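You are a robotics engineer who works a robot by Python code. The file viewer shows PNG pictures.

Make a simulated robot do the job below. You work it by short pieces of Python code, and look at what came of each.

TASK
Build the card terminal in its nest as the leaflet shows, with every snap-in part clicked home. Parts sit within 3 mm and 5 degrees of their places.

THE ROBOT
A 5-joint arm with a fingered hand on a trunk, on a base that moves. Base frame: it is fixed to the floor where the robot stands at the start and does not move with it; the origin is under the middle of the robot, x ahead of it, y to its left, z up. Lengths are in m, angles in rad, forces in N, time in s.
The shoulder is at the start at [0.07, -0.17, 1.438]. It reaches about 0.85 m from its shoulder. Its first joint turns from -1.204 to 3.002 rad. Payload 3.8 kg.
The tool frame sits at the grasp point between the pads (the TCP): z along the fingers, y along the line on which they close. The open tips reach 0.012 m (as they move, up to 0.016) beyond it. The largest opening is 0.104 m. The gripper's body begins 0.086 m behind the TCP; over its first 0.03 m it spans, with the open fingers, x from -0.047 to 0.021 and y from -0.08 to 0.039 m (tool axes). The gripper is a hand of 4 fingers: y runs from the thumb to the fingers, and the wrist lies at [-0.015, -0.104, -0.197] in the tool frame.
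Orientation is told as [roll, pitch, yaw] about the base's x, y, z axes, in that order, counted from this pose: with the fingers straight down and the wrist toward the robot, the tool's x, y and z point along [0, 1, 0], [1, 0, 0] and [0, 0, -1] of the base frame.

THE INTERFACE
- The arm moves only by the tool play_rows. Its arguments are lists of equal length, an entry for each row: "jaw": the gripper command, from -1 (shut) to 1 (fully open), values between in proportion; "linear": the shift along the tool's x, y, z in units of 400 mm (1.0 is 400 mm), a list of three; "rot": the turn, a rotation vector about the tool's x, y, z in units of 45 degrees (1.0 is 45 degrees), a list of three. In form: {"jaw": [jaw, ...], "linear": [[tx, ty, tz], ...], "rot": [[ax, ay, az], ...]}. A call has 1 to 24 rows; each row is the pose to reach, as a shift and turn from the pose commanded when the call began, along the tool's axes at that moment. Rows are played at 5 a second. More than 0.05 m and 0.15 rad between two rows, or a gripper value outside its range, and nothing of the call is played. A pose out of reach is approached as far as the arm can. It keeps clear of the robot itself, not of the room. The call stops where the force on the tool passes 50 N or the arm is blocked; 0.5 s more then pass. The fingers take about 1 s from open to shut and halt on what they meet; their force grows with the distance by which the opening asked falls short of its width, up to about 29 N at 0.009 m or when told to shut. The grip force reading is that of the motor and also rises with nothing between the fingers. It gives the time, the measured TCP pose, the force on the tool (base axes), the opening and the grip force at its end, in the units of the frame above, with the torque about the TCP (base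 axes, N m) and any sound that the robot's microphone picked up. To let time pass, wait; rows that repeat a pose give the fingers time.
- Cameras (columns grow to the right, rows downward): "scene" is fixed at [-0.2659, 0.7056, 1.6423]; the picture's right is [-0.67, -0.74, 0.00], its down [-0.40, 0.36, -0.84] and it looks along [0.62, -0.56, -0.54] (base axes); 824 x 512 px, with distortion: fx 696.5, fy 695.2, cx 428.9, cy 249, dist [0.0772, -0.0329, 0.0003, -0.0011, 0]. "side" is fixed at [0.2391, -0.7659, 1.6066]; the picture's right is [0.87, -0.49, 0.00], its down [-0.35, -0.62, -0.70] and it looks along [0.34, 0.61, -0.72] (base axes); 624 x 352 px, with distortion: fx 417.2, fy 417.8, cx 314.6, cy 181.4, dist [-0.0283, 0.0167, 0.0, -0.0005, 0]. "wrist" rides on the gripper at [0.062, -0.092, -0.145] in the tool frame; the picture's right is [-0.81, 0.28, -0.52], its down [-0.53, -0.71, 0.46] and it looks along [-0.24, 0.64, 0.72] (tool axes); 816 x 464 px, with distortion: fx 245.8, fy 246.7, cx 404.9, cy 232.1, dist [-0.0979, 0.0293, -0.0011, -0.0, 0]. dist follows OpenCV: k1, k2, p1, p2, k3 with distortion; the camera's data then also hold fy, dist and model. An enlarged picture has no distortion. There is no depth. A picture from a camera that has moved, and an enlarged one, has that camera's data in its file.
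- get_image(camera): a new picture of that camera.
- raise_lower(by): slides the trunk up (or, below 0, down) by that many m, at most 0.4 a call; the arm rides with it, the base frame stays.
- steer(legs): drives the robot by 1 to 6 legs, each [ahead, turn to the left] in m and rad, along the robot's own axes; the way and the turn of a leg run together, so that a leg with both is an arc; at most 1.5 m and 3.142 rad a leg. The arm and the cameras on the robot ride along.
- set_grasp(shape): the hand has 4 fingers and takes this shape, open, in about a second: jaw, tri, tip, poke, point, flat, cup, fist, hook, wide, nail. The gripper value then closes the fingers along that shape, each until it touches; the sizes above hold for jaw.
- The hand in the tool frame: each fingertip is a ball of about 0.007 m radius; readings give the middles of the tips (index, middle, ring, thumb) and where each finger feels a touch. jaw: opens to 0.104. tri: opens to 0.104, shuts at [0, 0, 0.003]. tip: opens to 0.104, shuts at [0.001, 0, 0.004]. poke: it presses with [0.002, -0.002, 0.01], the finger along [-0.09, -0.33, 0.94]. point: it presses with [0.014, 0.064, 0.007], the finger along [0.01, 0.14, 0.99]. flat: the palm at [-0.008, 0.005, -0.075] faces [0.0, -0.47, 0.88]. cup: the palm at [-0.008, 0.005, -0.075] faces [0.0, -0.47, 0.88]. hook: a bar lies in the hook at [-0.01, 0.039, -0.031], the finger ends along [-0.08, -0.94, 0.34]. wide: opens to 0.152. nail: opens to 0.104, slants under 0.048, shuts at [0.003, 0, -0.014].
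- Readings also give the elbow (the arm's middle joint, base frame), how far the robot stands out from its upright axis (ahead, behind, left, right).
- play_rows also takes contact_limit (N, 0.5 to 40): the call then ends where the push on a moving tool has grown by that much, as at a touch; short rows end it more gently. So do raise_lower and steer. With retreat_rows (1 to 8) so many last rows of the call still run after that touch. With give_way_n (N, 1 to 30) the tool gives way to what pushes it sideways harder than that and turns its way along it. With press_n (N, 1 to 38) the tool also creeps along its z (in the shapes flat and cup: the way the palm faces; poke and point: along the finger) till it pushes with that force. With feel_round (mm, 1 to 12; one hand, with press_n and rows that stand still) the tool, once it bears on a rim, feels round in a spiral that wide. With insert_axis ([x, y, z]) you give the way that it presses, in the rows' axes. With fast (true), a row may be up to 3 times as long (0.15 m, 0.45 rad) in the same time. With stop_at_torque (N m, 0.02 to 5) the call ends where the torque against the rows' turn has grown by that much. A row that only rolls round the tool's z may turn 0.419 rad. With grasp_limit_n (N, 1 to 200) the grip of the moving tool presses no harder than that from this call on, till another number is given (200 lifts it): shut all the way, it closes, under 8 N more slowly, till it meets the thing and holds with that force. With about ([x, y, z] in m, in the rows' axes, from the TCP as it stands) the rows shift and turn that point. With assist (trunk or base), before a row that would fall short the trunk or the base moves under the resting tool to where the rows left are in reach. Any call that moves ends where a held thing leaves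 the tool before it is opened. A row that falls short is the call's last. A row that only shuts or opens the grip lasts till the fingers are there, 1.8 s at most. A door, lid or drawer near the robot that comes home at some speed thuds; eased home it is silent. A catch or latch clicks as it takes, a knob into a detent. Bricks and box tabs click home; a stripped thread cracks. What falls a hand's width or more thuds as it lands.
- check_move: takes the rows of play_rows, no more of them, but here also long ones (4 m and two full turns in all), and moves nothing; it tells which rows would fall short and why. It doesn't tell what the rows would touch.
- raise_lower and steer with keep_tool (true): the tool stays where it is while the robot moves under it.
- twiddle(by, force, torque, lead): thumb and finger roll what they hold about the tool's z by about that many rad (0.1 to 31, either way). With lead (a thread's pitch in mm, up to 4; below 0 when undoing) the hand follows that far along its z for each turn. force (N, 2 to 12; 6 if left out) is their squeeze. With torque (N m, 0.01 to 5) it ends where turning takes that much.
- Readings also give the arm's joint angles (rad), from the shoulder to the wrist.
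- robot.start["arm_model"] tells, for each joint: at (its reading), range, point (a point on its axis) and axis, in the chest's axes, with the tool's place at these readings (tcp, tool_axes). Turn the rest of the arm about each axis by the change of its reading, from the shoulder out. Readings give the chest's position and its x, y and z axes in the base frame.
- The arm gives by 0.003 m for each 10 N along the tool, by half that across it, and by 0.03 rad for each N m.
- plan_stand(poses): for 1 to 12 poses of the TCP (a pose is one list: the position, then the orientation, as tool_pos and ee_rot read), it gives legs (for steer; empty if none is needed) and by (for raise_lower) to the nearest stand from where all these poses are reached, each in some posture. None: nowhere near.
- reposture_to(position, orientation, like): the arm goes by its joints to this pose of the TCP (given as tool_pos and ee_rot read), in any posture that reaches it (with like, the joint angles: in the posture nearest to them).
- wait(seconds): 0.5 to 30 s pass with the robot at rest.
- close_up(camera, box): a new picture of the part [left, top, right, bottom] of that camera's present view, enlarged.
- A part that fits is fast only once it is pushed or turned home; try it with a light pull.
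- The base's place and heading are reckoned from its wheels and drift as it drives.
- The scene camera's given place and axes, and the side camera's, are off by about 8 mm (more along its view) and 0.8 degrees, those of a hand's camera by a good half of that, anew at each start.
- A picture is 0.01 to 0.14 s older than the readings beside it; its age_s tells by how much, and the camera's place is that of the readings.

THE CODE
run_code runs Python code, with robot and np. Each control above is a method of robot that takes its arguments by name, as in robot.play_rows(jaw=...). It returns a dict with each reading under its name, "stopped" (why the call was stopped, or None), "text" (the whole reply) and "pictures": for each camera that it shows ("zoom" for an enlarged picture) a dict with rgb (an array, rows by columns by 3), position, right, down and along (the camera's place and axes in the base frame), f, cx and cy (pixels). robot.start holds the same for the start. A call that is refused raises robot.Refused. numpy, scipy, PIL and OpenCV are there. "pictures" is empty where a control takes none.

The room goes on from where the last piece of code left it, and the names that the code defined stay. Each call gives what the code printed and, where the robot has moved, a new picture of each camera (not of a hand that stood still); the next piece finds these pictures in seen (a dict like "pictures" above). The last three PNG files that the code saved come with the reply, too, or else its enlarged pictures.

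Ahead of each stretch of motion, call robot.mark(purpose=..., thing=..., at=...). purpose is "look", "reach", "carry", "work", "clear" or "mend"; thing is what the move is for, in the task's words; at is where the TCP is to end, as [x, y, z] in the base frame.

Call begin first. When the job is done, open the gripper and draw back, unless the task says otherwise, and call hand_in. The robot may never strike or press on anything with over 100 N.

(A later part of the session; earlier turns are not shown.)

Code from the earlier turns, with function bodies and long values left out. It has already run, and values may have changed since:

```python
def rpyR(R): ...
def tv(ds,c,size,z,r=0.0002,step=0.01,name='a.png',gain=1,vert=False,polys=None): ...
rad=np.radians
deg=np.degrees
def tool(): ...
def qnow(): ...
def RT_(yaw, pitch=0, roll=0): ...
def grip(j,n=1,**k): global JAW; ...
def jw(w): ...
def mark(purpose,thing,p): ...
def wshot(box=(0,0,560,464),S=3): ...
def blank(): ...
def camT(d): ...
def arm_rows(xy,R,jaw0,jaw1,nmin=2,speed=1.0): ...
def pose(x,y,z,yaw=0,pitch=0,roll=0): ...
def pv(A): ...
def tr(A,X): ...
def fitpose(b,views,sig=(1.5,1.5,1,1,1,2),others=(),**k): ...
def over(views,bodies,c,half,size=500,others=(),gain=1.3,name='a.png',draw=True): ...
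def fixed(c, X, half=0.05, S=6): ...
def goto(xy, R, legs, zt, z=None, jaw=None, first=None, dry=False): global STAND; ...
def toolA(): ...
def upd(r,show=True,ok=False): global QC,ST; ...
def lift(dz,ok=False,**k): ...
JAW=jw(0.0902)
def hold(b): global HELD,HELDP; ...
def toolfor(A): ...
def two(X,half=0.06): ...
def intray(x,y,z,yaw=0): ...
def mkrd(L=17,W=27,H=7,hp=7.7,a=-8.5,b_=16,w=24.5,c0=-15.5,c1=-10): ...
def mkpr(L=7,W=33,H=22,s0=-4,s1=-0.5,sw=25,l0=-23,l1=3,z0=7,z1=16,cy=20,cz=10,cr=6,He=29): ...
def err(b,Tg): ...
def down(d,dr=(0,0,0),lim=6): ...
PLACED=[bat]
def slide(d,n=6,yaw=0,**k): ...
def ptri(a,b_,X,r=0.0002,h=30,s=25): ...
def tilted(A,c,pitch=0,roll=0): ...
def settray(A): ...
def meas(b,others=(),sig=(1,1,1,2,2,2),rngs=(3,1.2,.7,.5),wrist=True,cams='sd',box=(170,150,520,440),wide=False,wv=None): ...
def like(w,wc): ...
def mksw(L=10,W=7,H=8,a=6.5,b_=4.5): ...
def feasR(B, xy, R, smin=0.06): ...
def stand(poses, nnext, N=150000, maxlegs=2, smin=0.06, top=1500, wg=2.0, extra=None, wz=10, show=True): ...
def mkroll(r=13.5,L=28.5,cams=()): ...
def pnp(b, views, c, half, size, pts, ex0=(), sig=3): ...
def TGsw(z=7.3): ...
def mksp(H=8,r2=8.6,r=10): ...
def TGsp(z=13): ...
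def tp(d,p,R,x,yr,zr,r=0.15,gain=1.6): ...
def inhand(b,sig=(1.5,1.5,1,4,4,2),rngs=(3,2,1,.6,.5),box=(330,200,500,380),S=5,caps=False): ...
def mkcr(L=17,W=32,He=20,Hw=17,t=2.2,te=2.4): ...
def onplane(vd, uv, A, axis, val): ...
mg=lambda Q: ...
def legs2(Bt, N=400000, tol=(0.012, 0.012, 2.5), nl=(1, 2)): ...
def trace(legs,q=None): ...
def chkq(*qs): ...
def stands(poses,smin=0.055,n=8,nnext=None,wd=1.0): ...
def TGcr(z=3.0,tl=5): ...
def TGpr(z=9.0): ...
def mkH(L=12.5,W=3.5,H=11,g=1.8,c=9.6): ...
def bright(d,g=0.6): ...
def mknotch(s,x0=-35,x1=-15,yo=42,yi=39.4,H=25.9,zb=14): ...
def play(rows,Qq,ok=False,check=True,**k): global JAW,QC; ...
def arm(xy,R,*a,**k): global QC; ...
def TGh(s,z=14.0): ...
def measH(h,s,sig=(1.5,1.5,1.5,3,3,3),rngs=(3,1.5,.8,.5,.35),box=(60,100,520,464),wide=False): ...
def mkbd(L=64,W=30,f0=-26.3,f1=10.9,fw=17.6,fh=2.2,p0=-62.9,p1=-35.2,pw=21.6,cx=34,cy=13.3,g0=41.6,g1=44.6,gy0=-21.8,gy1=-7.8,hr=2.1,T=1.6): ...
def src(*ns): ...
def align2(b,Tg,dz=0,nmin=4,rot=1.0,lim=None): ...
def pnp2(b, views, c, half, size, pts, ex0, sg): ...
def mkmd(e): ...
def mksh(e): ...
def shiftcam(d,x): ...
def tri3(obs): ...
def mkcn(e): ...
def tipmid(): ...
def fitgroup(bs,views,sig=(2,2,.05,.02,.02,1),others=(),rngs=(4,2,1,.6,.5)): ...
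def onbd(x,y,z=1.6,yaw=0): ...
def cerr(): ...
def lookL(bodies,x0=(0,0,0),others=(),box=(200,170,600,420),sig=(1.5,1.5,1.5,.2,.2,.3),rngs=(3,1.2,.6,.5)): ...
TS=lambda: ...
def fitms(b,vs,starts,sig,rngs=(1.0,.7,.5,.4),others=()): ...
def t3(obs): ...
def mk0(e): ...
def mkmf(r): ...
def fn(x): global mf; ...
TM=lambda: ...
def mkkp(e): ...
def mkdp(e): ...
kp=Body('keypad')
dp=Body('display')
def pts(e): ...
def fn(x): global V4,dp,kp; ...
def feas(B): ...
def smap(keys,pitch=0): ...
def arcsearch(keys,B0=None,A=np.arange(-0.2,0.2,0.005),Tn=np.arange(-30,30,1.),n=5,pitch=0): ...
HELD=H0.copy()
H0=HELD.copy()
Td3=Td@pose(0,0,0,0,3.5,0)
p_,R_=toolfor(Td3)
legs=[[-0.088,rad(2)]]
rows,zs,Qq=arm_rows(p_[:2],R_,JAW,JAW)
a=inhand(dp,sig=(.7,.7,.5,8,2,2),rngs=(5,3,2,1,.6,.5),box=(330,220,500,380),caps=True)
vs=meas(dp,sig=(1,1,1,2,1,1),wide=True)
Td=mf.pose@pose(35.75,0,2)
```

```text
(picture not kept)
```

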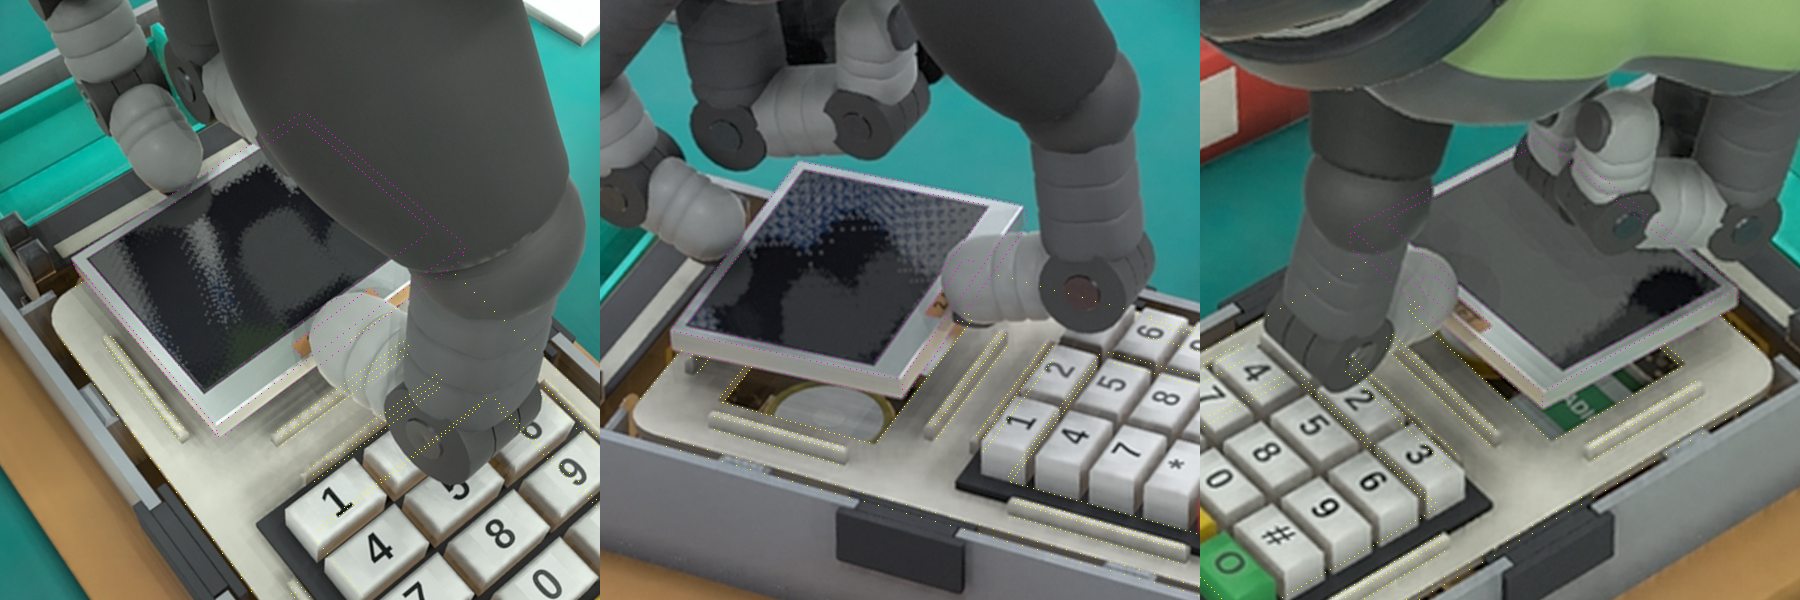

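```python
blank()
hold(dp)
align2(dp,Td@pose(-0.1,0,0,0,3.7,0.4),dz=6.0,lim=2.5);print(ST.get('touch'))
vs=meas(dp,sig=(1,1,1,2,1,1));Td=mf.pose@pose(35.75,0,2);print(err(dp,Td))
over(vs,[dp,mf],dp.pose[:3,3]+[-10,0,0],50,size=600,draw=False)
```

```text
align by [  0.46   0.55 -10.17] [ 2.64  0.14 -0.7 ]
t=658.0 tcp [ 4.6  2.8 35.2] rpy [ 4.13  2.12 -0.71] F [0.8, -0.2, -0.9] w 0.0418 gf 4.9  
[[-0.0037, 0.0243, -0.0077], None, None, [-0.0023, -0.0216, -0.0069]]
tray [ 0.09  0.45  9.98  0.06  0.07 -0.04]
fit [((496, 486), 'inl 462', '0.03')] sd [0.05 0.03 0.07 0.08 0.06 0.02]
cam moved [ 0.77 -0.58  0.62 -0.08 -0.22 -0.12]
tcp moved by [ 0.77 -0.58  0.62] turn [-0.08 -0.22 -0.12]
fit [((183, 165), 'inl 162', '0.05'), ((227, 220), 'inl 174', '0.08'), ((198, 186), 'inl 147', '0.14')] sd [0.06 0.04 0.06 0.12 0.14 0.11]
display [ 5.28  0.46 41.29 -0.18  3.4  -0.15]
in shell [ 5.15 -0.02 31.31 -0.24  3.33 -0.11]
[-0.59  0.12  6.38 -0.15  3.32 -0.02]
at 658 s; pictures: scene, wrist, side, z.png, a.png
```

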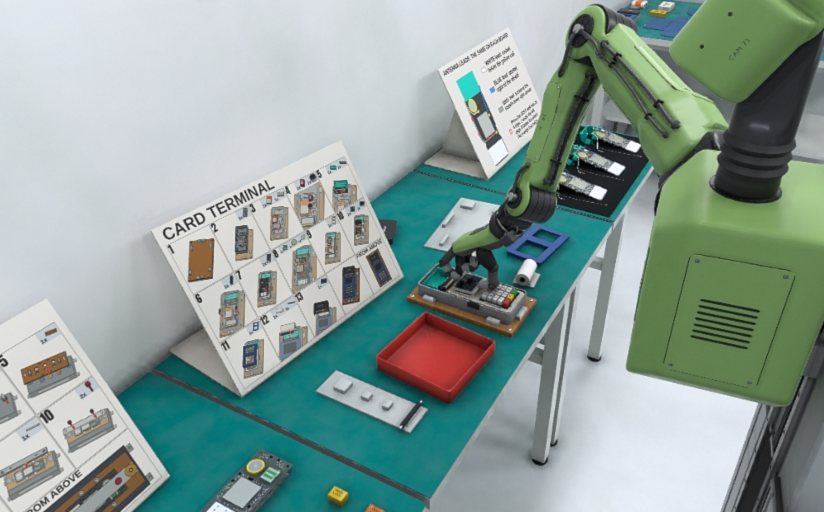

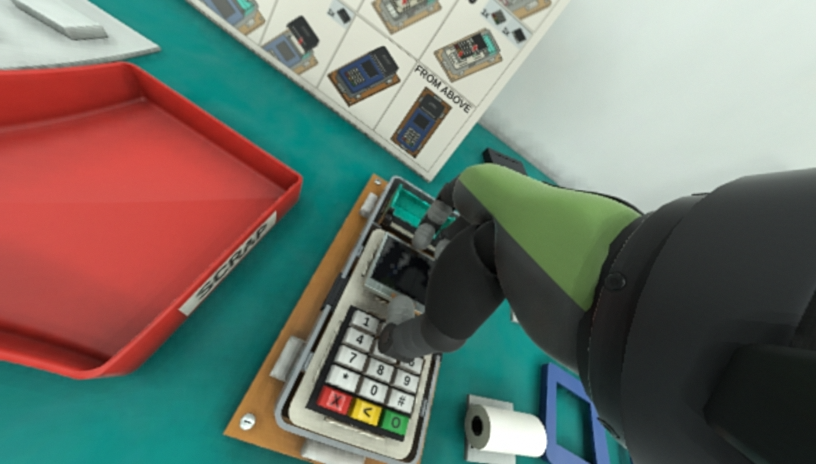

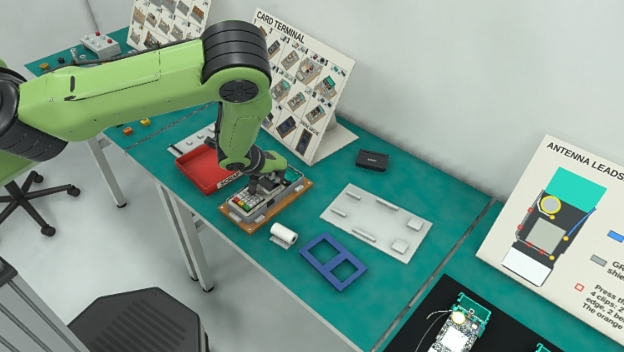

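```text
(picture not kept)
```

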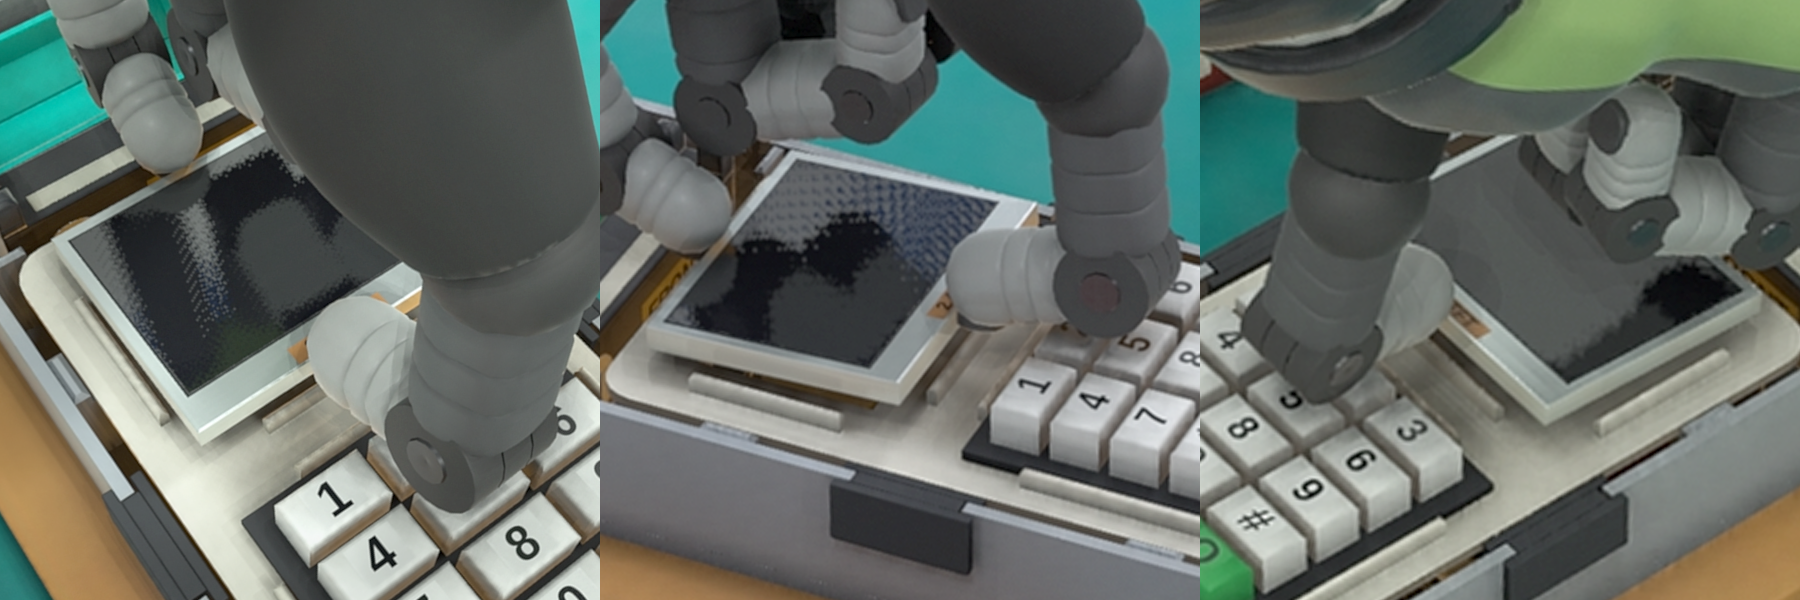

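```python
blank()
hold(dp)
down([0.45,-0.1,-4.2],lim=2);print(ST.get('touch'))
dp.pose=toolA()@HELD
vs=meas(dp,sig=(1,1,1,2,1,1));Td=mf.pose@pose(35.75,0,2);print(err(dp,Td))
over(vs,[dp,mf],dp.pose[:3,3]+[-10,0,0],50,size=600,draw=False)
```

```text
t=659.6 tcp [ 7.1  3.3 32.3] rpy [ 4.13  2.29 -0.78] F [1.2, -1.6, 5.7] w 0.0412 gf 5.0 the force on the tool changed by as much as was asked; the commanded pose is now the measured one 
[[-0.0029, 0.0226, -0.008], None, None, [-0.0011, -0.033, -0.0093]]
tray [ 0.23  0.46  9.94  0.08  0.06 -0.06]
fit [((454, 422), 'inl 343', '0.06')] sd [0.07 0.04 0.08 0.09 0.07 0.03]
cam moved [ 1.5   1.38 -0.74 -0.79 -0.58  0.41]
tcp moved by [ 1.5   1.38 -0.74] turn [-0.79 -0.58  0.41]
fit [((185, 147), 'inl 112', '0.06'), ((223, 186), 'inl 122', '0.16'), ((203, 181), 'inl 130', '0.15')] sd [0.07 0.05 0.08 0.17 0.18 0.13]
display [ 6.63  0.56 38.06 -0.75  2.03 -1.55]
in shell [ 6.37  0.06 28.13 -0.82  1.97 -1.49]
[ 0.62  0.2   3.19 -1.53  1.98 -0.58]
at 666 s; pictures: scene, wrist, side, z.png, a.png
```

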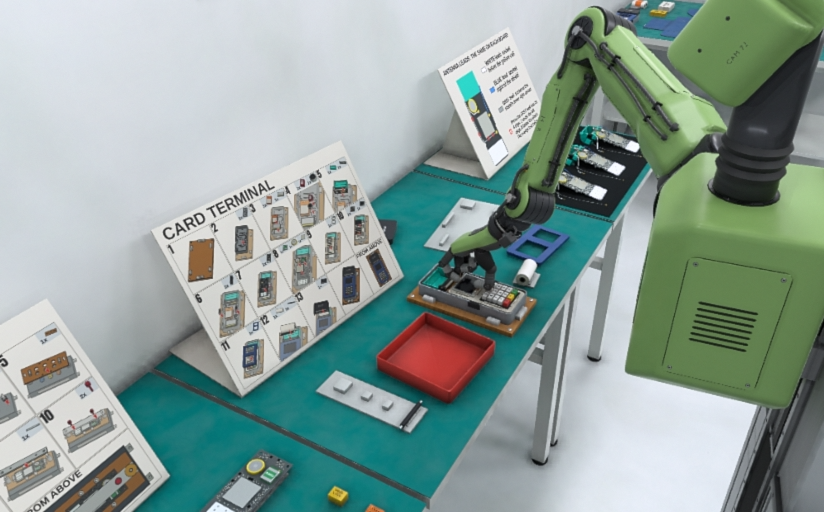

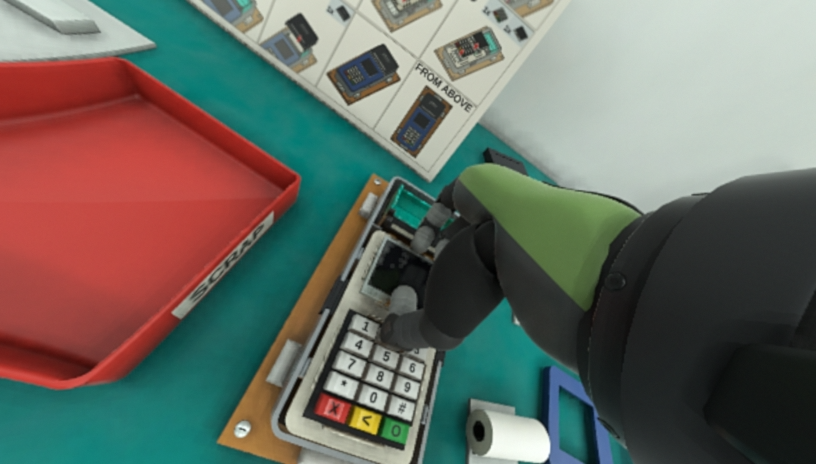

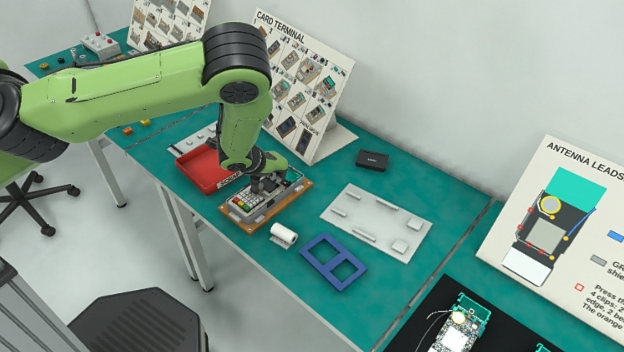

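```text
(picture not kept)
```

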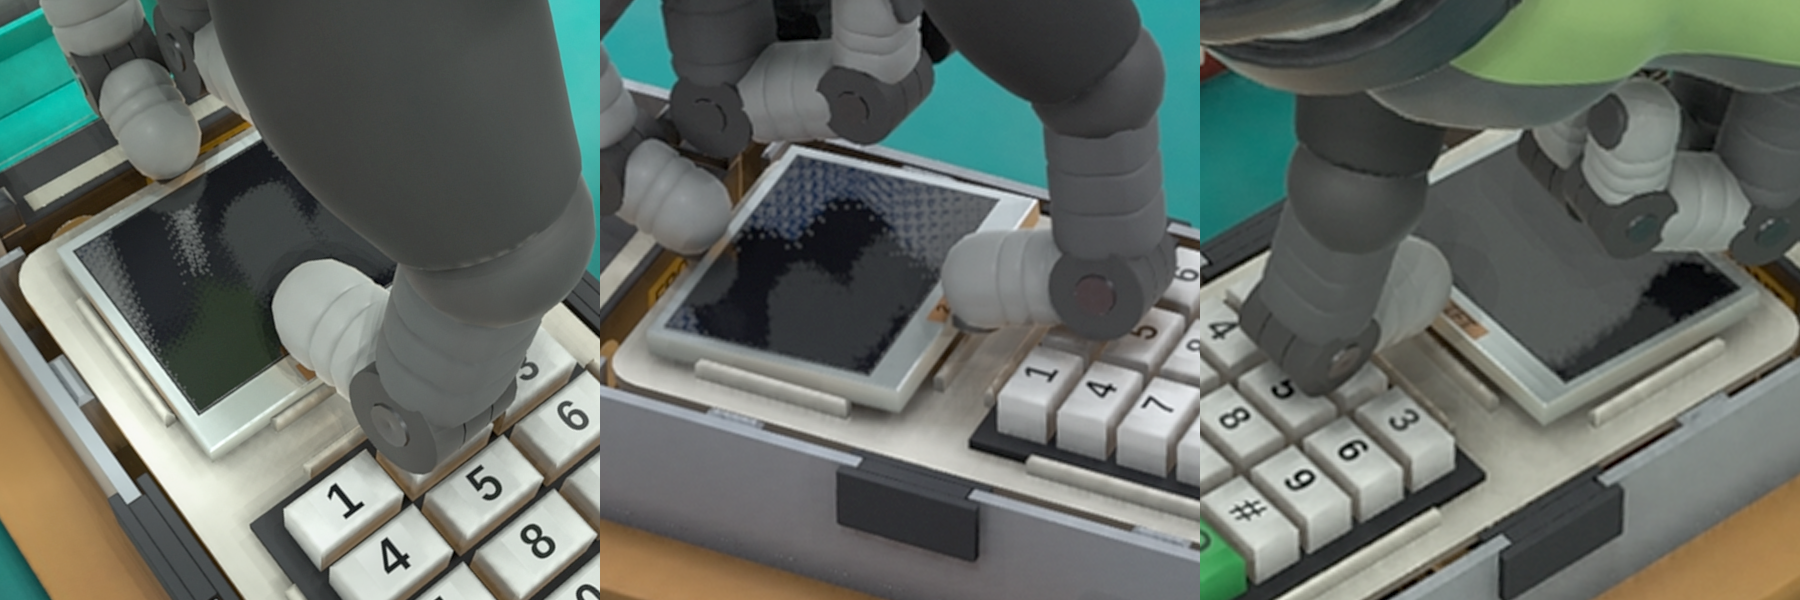

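```python
blank()
r=robot.get_image(camera='scene');print(r['text'][:900])
fv=two([0.0,0,0.04],0.06)
over(fv,[dp,mf],dp.pose[:3,3]+[-10,0,0],55,size=800,draw=False)
```

```text
taken
at 670 s; pictures: z.png, a.png
```

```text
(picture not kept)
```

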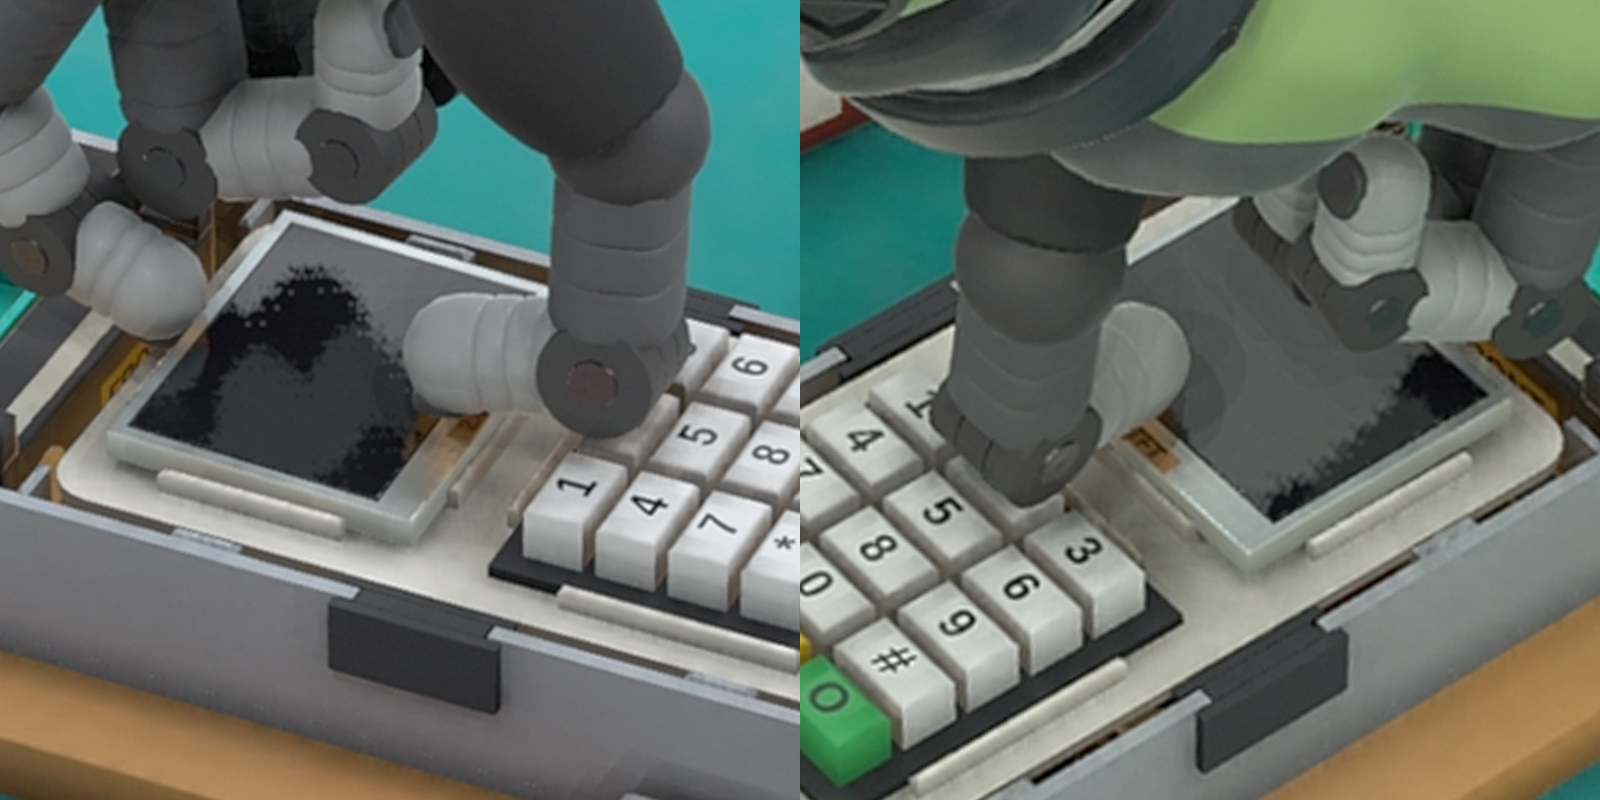

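```python
blank()
mark('clear','display',tool()[0]+[0,0,0.015])
grip(jw(0.042),1);print(ST.get('touch'))
lift(0.015);hold(None);QC=qnow()
dp.pose=Td.copy()
vs=meas(dp,sig=(1,1,1,2,2,1));Td=mf.pose@pose(35.75,0,2);print(err(dp,Td))
fitpose(kp,vs,sig=(.5,.5,.5,1,1,1),rngs=(1.5,.7,.5),others=[dp,mf]);print(err(kp,mf.pose@pose(-28.25,0,2)))
over(vs,[dp,mf],dp.pose[:3,3]+[-10,0,0],50,size=600,draw=False)
```

```text
t=671.3 tcp [ 9.2  2.4 32.5] rpy [ 4.07  1.95 -0.31] F [0.2, 0.2, 0.5] w 0.0423 gf 0.0  {'mean force': [1.42, 0.8, 0.21]}
[None, None, None, [-0.0006, -0.0395, -0.0088]]
t=672.2 tcp [ 9.5  2.8 48. ] rpy [ 4.07  1.89 -0.31] F [0.7, 0.6, -0.4] w 0.0432 gf 0.0  
tray [-0.29 -0.33  9.97 -0.09  0.07 -0.05]
fit [((448, 445), 'inl 435', '0.02')] sd [0.06 0.04 0.07 0.08 0.06 0.02]
cam moved [-0.82 -0.07 -0.4   0.03 -0.16 -0.33]
tcp moved by [-0.82 -0.07 -0.4 ] turn [ 0.03 -0.16 -0.33]
fit [((193, 155), 'inl 153', '0.06'), ((261, 238), 'inl 197', '0.08'), ((257, 226), 'inl 186', '0.11')] sd [0.05 0.05 0.06 0.13 0.13 0.11]
display [ 5.12 -0.41 35.54 -0.23  0.35  0.07]
in shell [ 5.38 -0.1  25.57 -0.14  0.28  0.12]
[-0.37  0.04  0.63  0.07  0.28  0.08]
fit [((600, 526), 'inl 449', '0.10'), ((527, 508), 'inl 456', '0.07'), ((528, 512), 'inl 452', '0.10')] sd [0.02 0.03 0.03 0.1  0.09 0.06]
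keypad [-58.64   0.12  35.59  -0.01   0.21  -0.04]
[-0.14  0.22  0.6  -0.04  0.14  0.3 ]
at 672 s; pictures: scene, wrist, side, z.png, a.png
```

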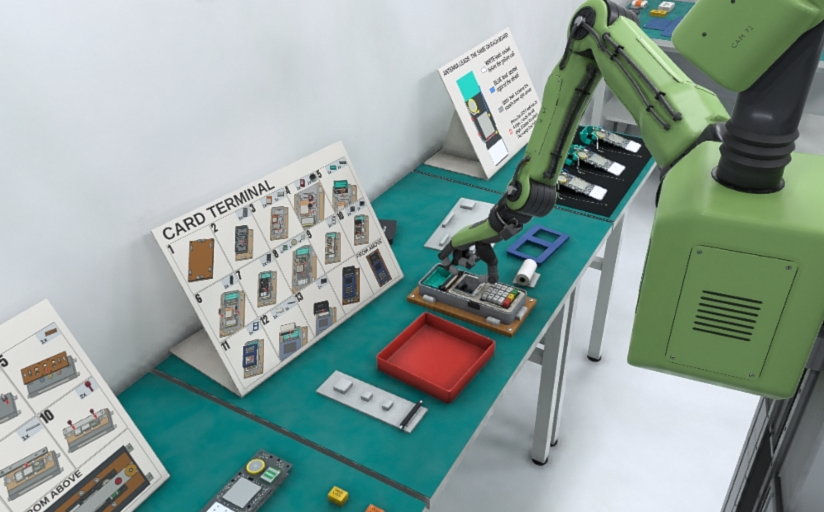

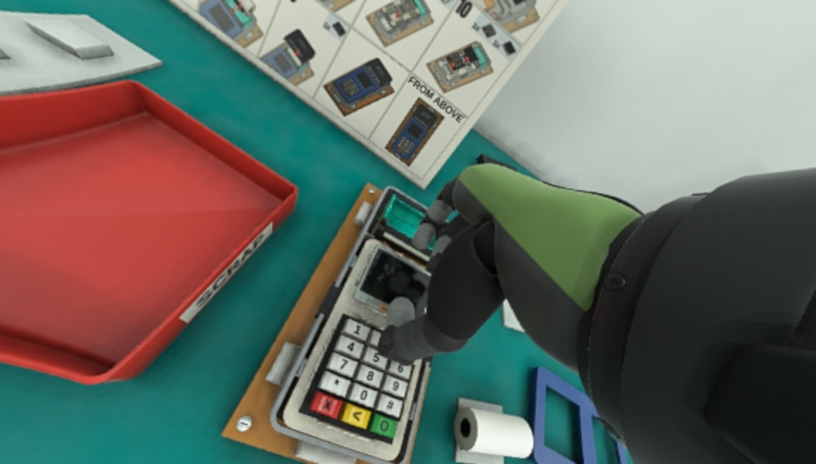

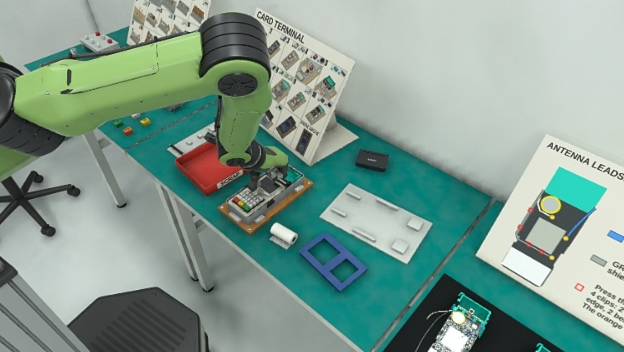

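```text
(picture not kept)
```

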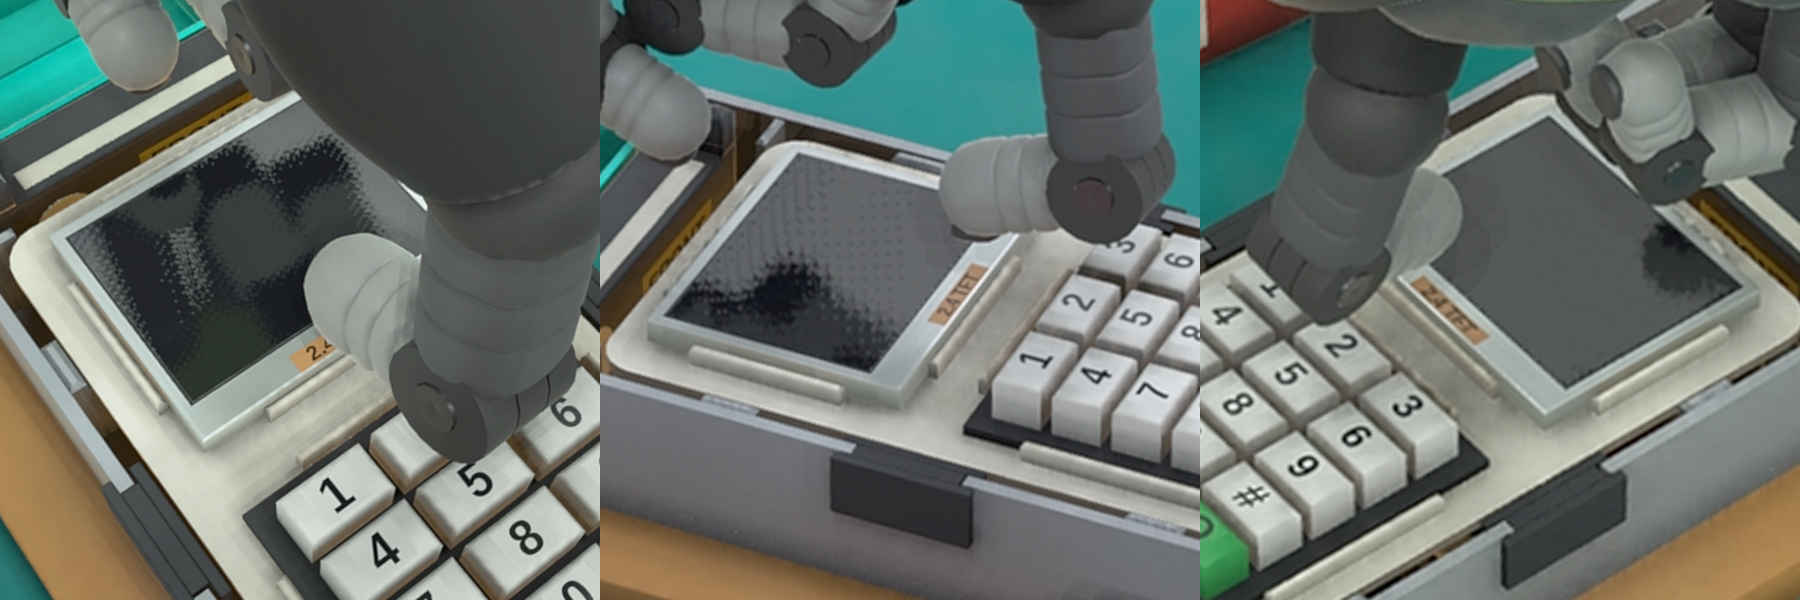

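```python
blank()
Rp=RT_(0,3,10);print(deg(rpyR(Rp)))
c=tr(dp.pose,np.array([[0,0,4.45]]))[0];p_=(c-Rp@np.array([-2.5,24.5,-6.0]))/1e3;print(p_,(p_*1e3+Rp@np.array([-1.5,-24,-5.5])).round(1))
mark('work','display',p_)
arm(p_[:2],Rp,JAW,zmin=0.045,z=p_[2]+0.007)
lift(-0.011,ok=True,contact_limit=7.5);print(ST.get('touch'))
print(tr(toolA(),np.array([t for t in ST['touch'] if t])*1e3).round(1))
```

```text
[3.0462 9.9862 0.5287]
[-0.02    0.0022  0.0385] [-42.7   0.2  48. ]
t=674.2 tcp [-20.1   3.2  44.5] rpy [ 3.04 10.08  0.38] F [0.9, -1.2, -0.2] w 0.0432 gf 0.0  
t=675.6 tcp [-20.4   3.1  35.5] rpy [2.86 9.97 0.27] F [0.8, 0.3, 3.3] w 0.0424 gf 0.1  
[[0.0039, 0.0317, -0.0086], None, None, None]
[[12.3  6.7 38.7]]
at 676 s; pictures: scene, wrist, side, z.png
```

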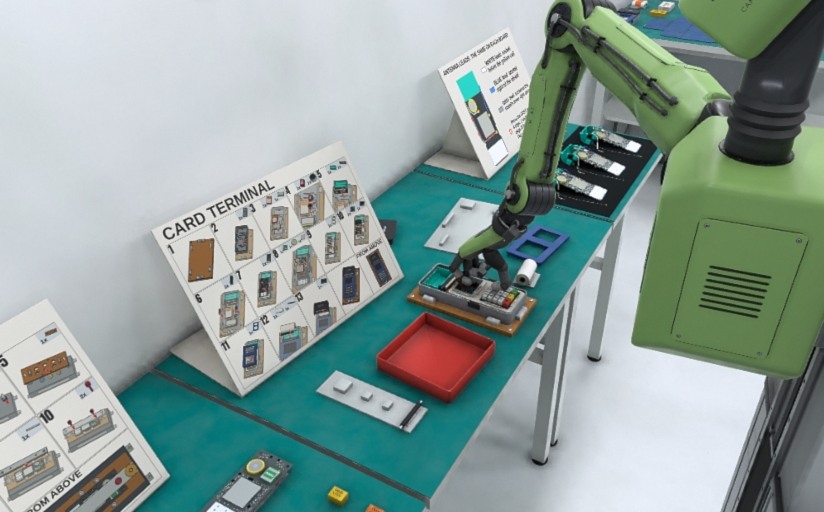

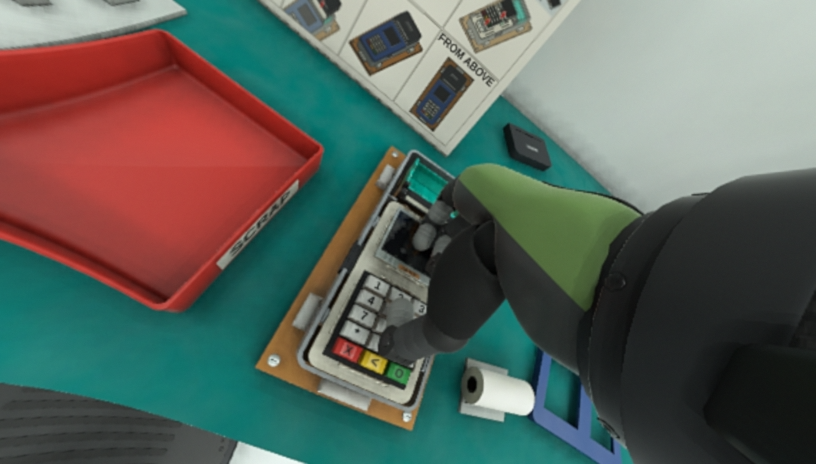

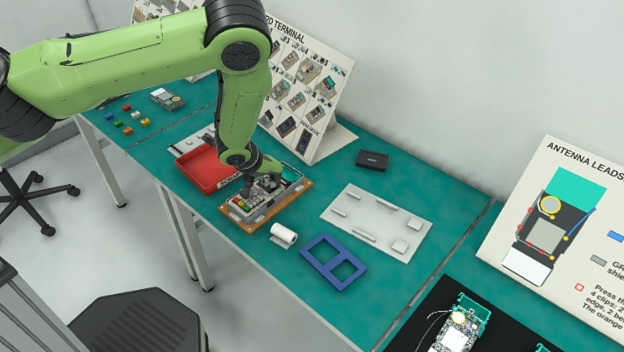

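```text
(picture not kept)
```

```python
blank()
lift(-0.0035,ok=True,contact_limit=8);print(ST.get('touch'),ST['fingertips'])
mark('clear','display',tool()[0]+[0,0,0.04])
lift(0.045);QC=qnow()
vs=meas(dp,sig=(1,1,1,2,2,1));Td=mf.pose@pose(35.75,0,2);print(err(dp,Td))
fitpose(kp,vs,sig=(.5,.5,.5,1,1,1),rngs=(1.5,.7,.5),others=[dp,mf]);print(err(kp,mf.pose@pose(-28.25,0,2)))
over(vs,[dp,mf],dp.pose[:3,3]+[-20,0,0],75,size=600,draw=False)
```

```text
t=676.8 tcp [-17.5   2.1  34.9] rpy [2.98 8.77 0.1 ] F [-1.2, 0.3, 3.9] w 0.0416 gf 0.2 the force on the tool changed by as much as was asked; the commanded pose is now the measured one 
[[0.0044, 0.0248, -0.0063], None, None, None] [[0.0008, 0.0284, -0.013], [-0.0077, -0.0032, -0.0469], [-0.025, -0.0077, -0.0559], [0.0005, -0.0289, -0.0148]]
t=678.0 tcp [-18.9   1.5  78.3] rpy [3.04 9.17 0.21] F [-0.3, -0.2, 0.9] w 0.0428 gf 0.0  
tray [-0.28 -0.31  9.98 -0.09  0.07 -0.05]
fit [((624, 579), 'inl 565', '0.04')] sd [0.08 0.08 0.1  0.08 0.06 0.02]
cam moved [-1.65 -0.36  0.75 -0.08 -0.03 -0.1 ]
tcp moved by [-1.65 -0.36  0.75] turn [-0.08 -0.03 -0.1 ]
fit [((266, 237), 'inl 224', '0.06'), ((293, 283), 'inl 259', '0.09'), ((294, 283), 'inl 234', '0.09')] sd [0.04 0.04 0.05 0.1  0.13 0.1 ]
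display [ 5.24 -0.41 35.48 -0.24  0.18 -0.01]
in shell [ 5.48 -0.12 25.51 -0.16  0.11  0.04]
[-0.27  0.02  0.57 -0.02  0.1   0.06]
fit [((581, 477), 'inl 436', '0.09'), ((527, 516), 'inl 466', '0.06'), ((528, 524), 'inl 461', '0.10')] sd [0.02 0.03 0.03 0.1  0.09 0.06]
keypad [-58.61   0.13  35.61   0.03   0.18  -0.04]
[-0.12  0.22  0.61 -0.05  0.1   0.33]
at 678 s; pictures: scene, wrist, side, z.png, a.png
```

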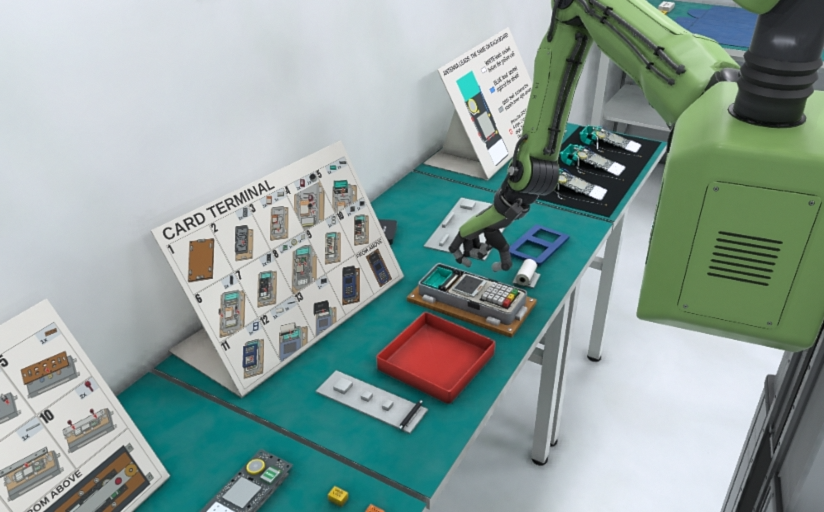

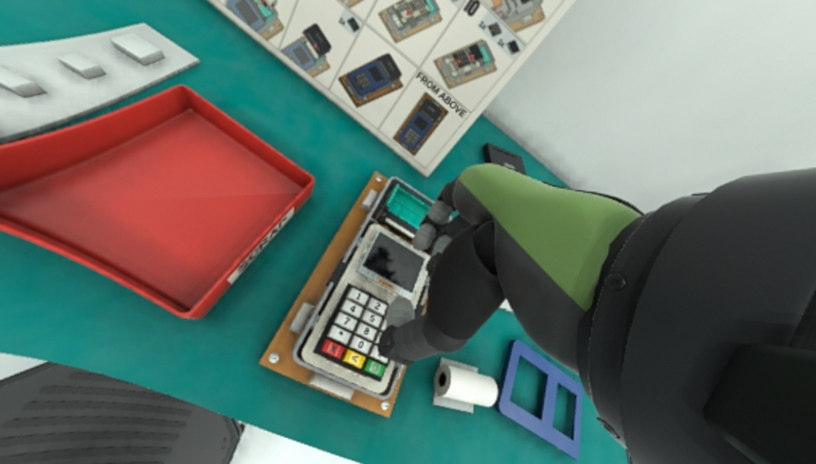

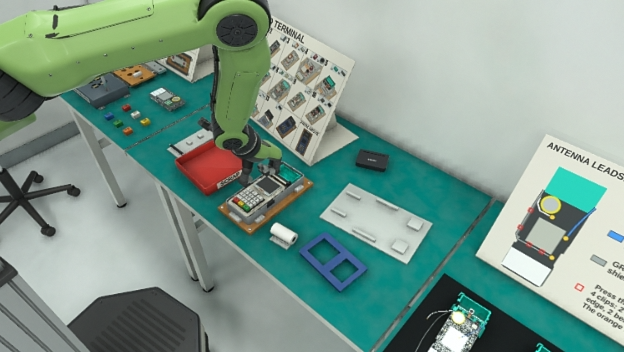

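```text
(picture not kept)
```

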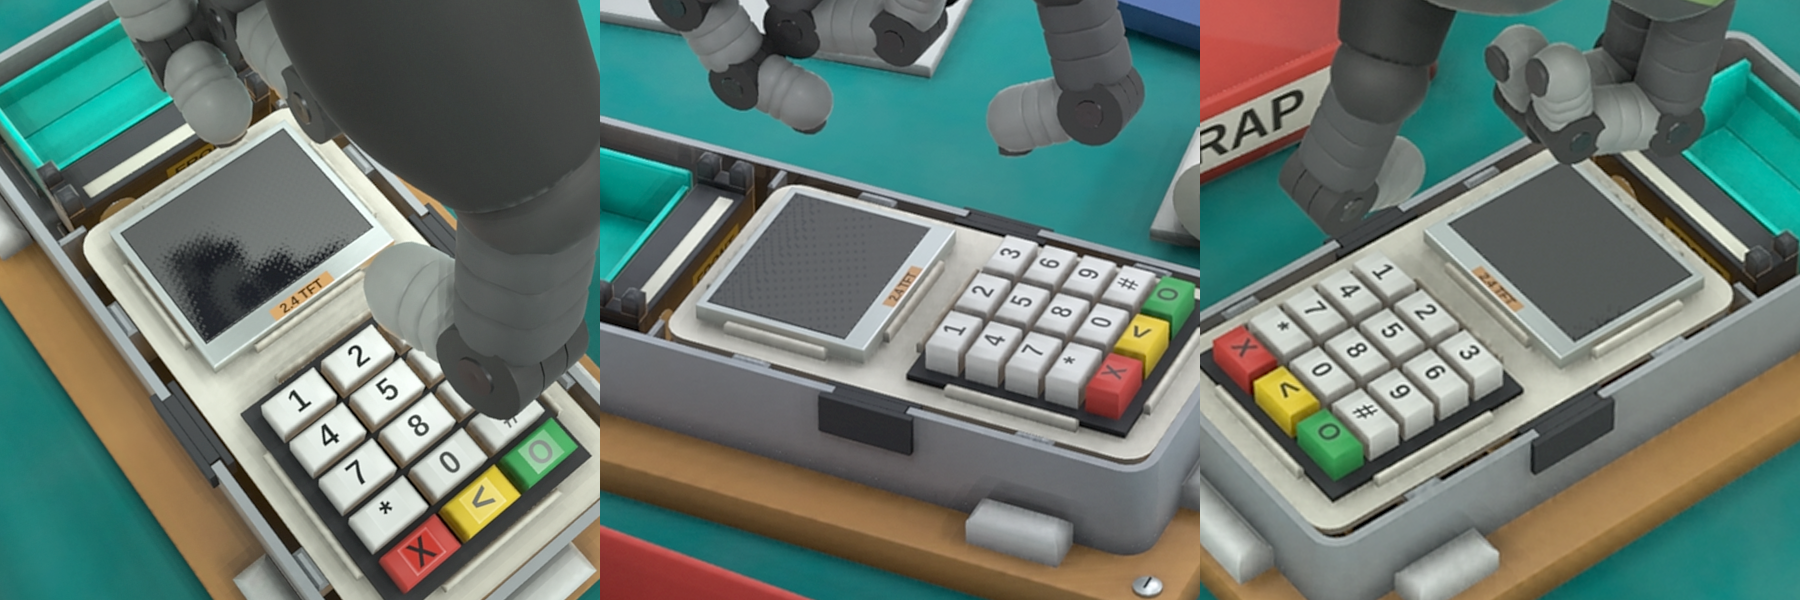

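```python
blank()
PLACED.append(dp)
cvv=two([-0.04,-0.253,0.005],0.095)
w=wshot((400,280,640,464),4);aw=camT(w)
b_=vs[0]
# carry the localisation of the last wrist view over to this one
for k in('position','right','down','along'): print(k,np.round(aw[k],4),np.round(b_[k],4))
over(cvv+[aw],[],[-40,-253,5],90,size=640,draw=False,gain=1.6)
tv(cvv,(-0.04,-0.253),(0.13,0.18),0.009,r=0.0002,name='b.png',gain=1.6)
```

```text
position [-0.0852  0.0543  0.2407] [-0.0853  0.0545  0.2406]
right [ 0.3489 -0.833   0.4294] [ 0.3487 -0.8324  0.4307]
down [-0.781  -0.5117 -0.3581] [-0.7808 -0.5122 -0.3578]
along [ 0.518  -0.2104 -0.8291] [ 0.5184 -0.2115 -0.8285]
at 678 s; pictures: z.png, a.png, b.png
```

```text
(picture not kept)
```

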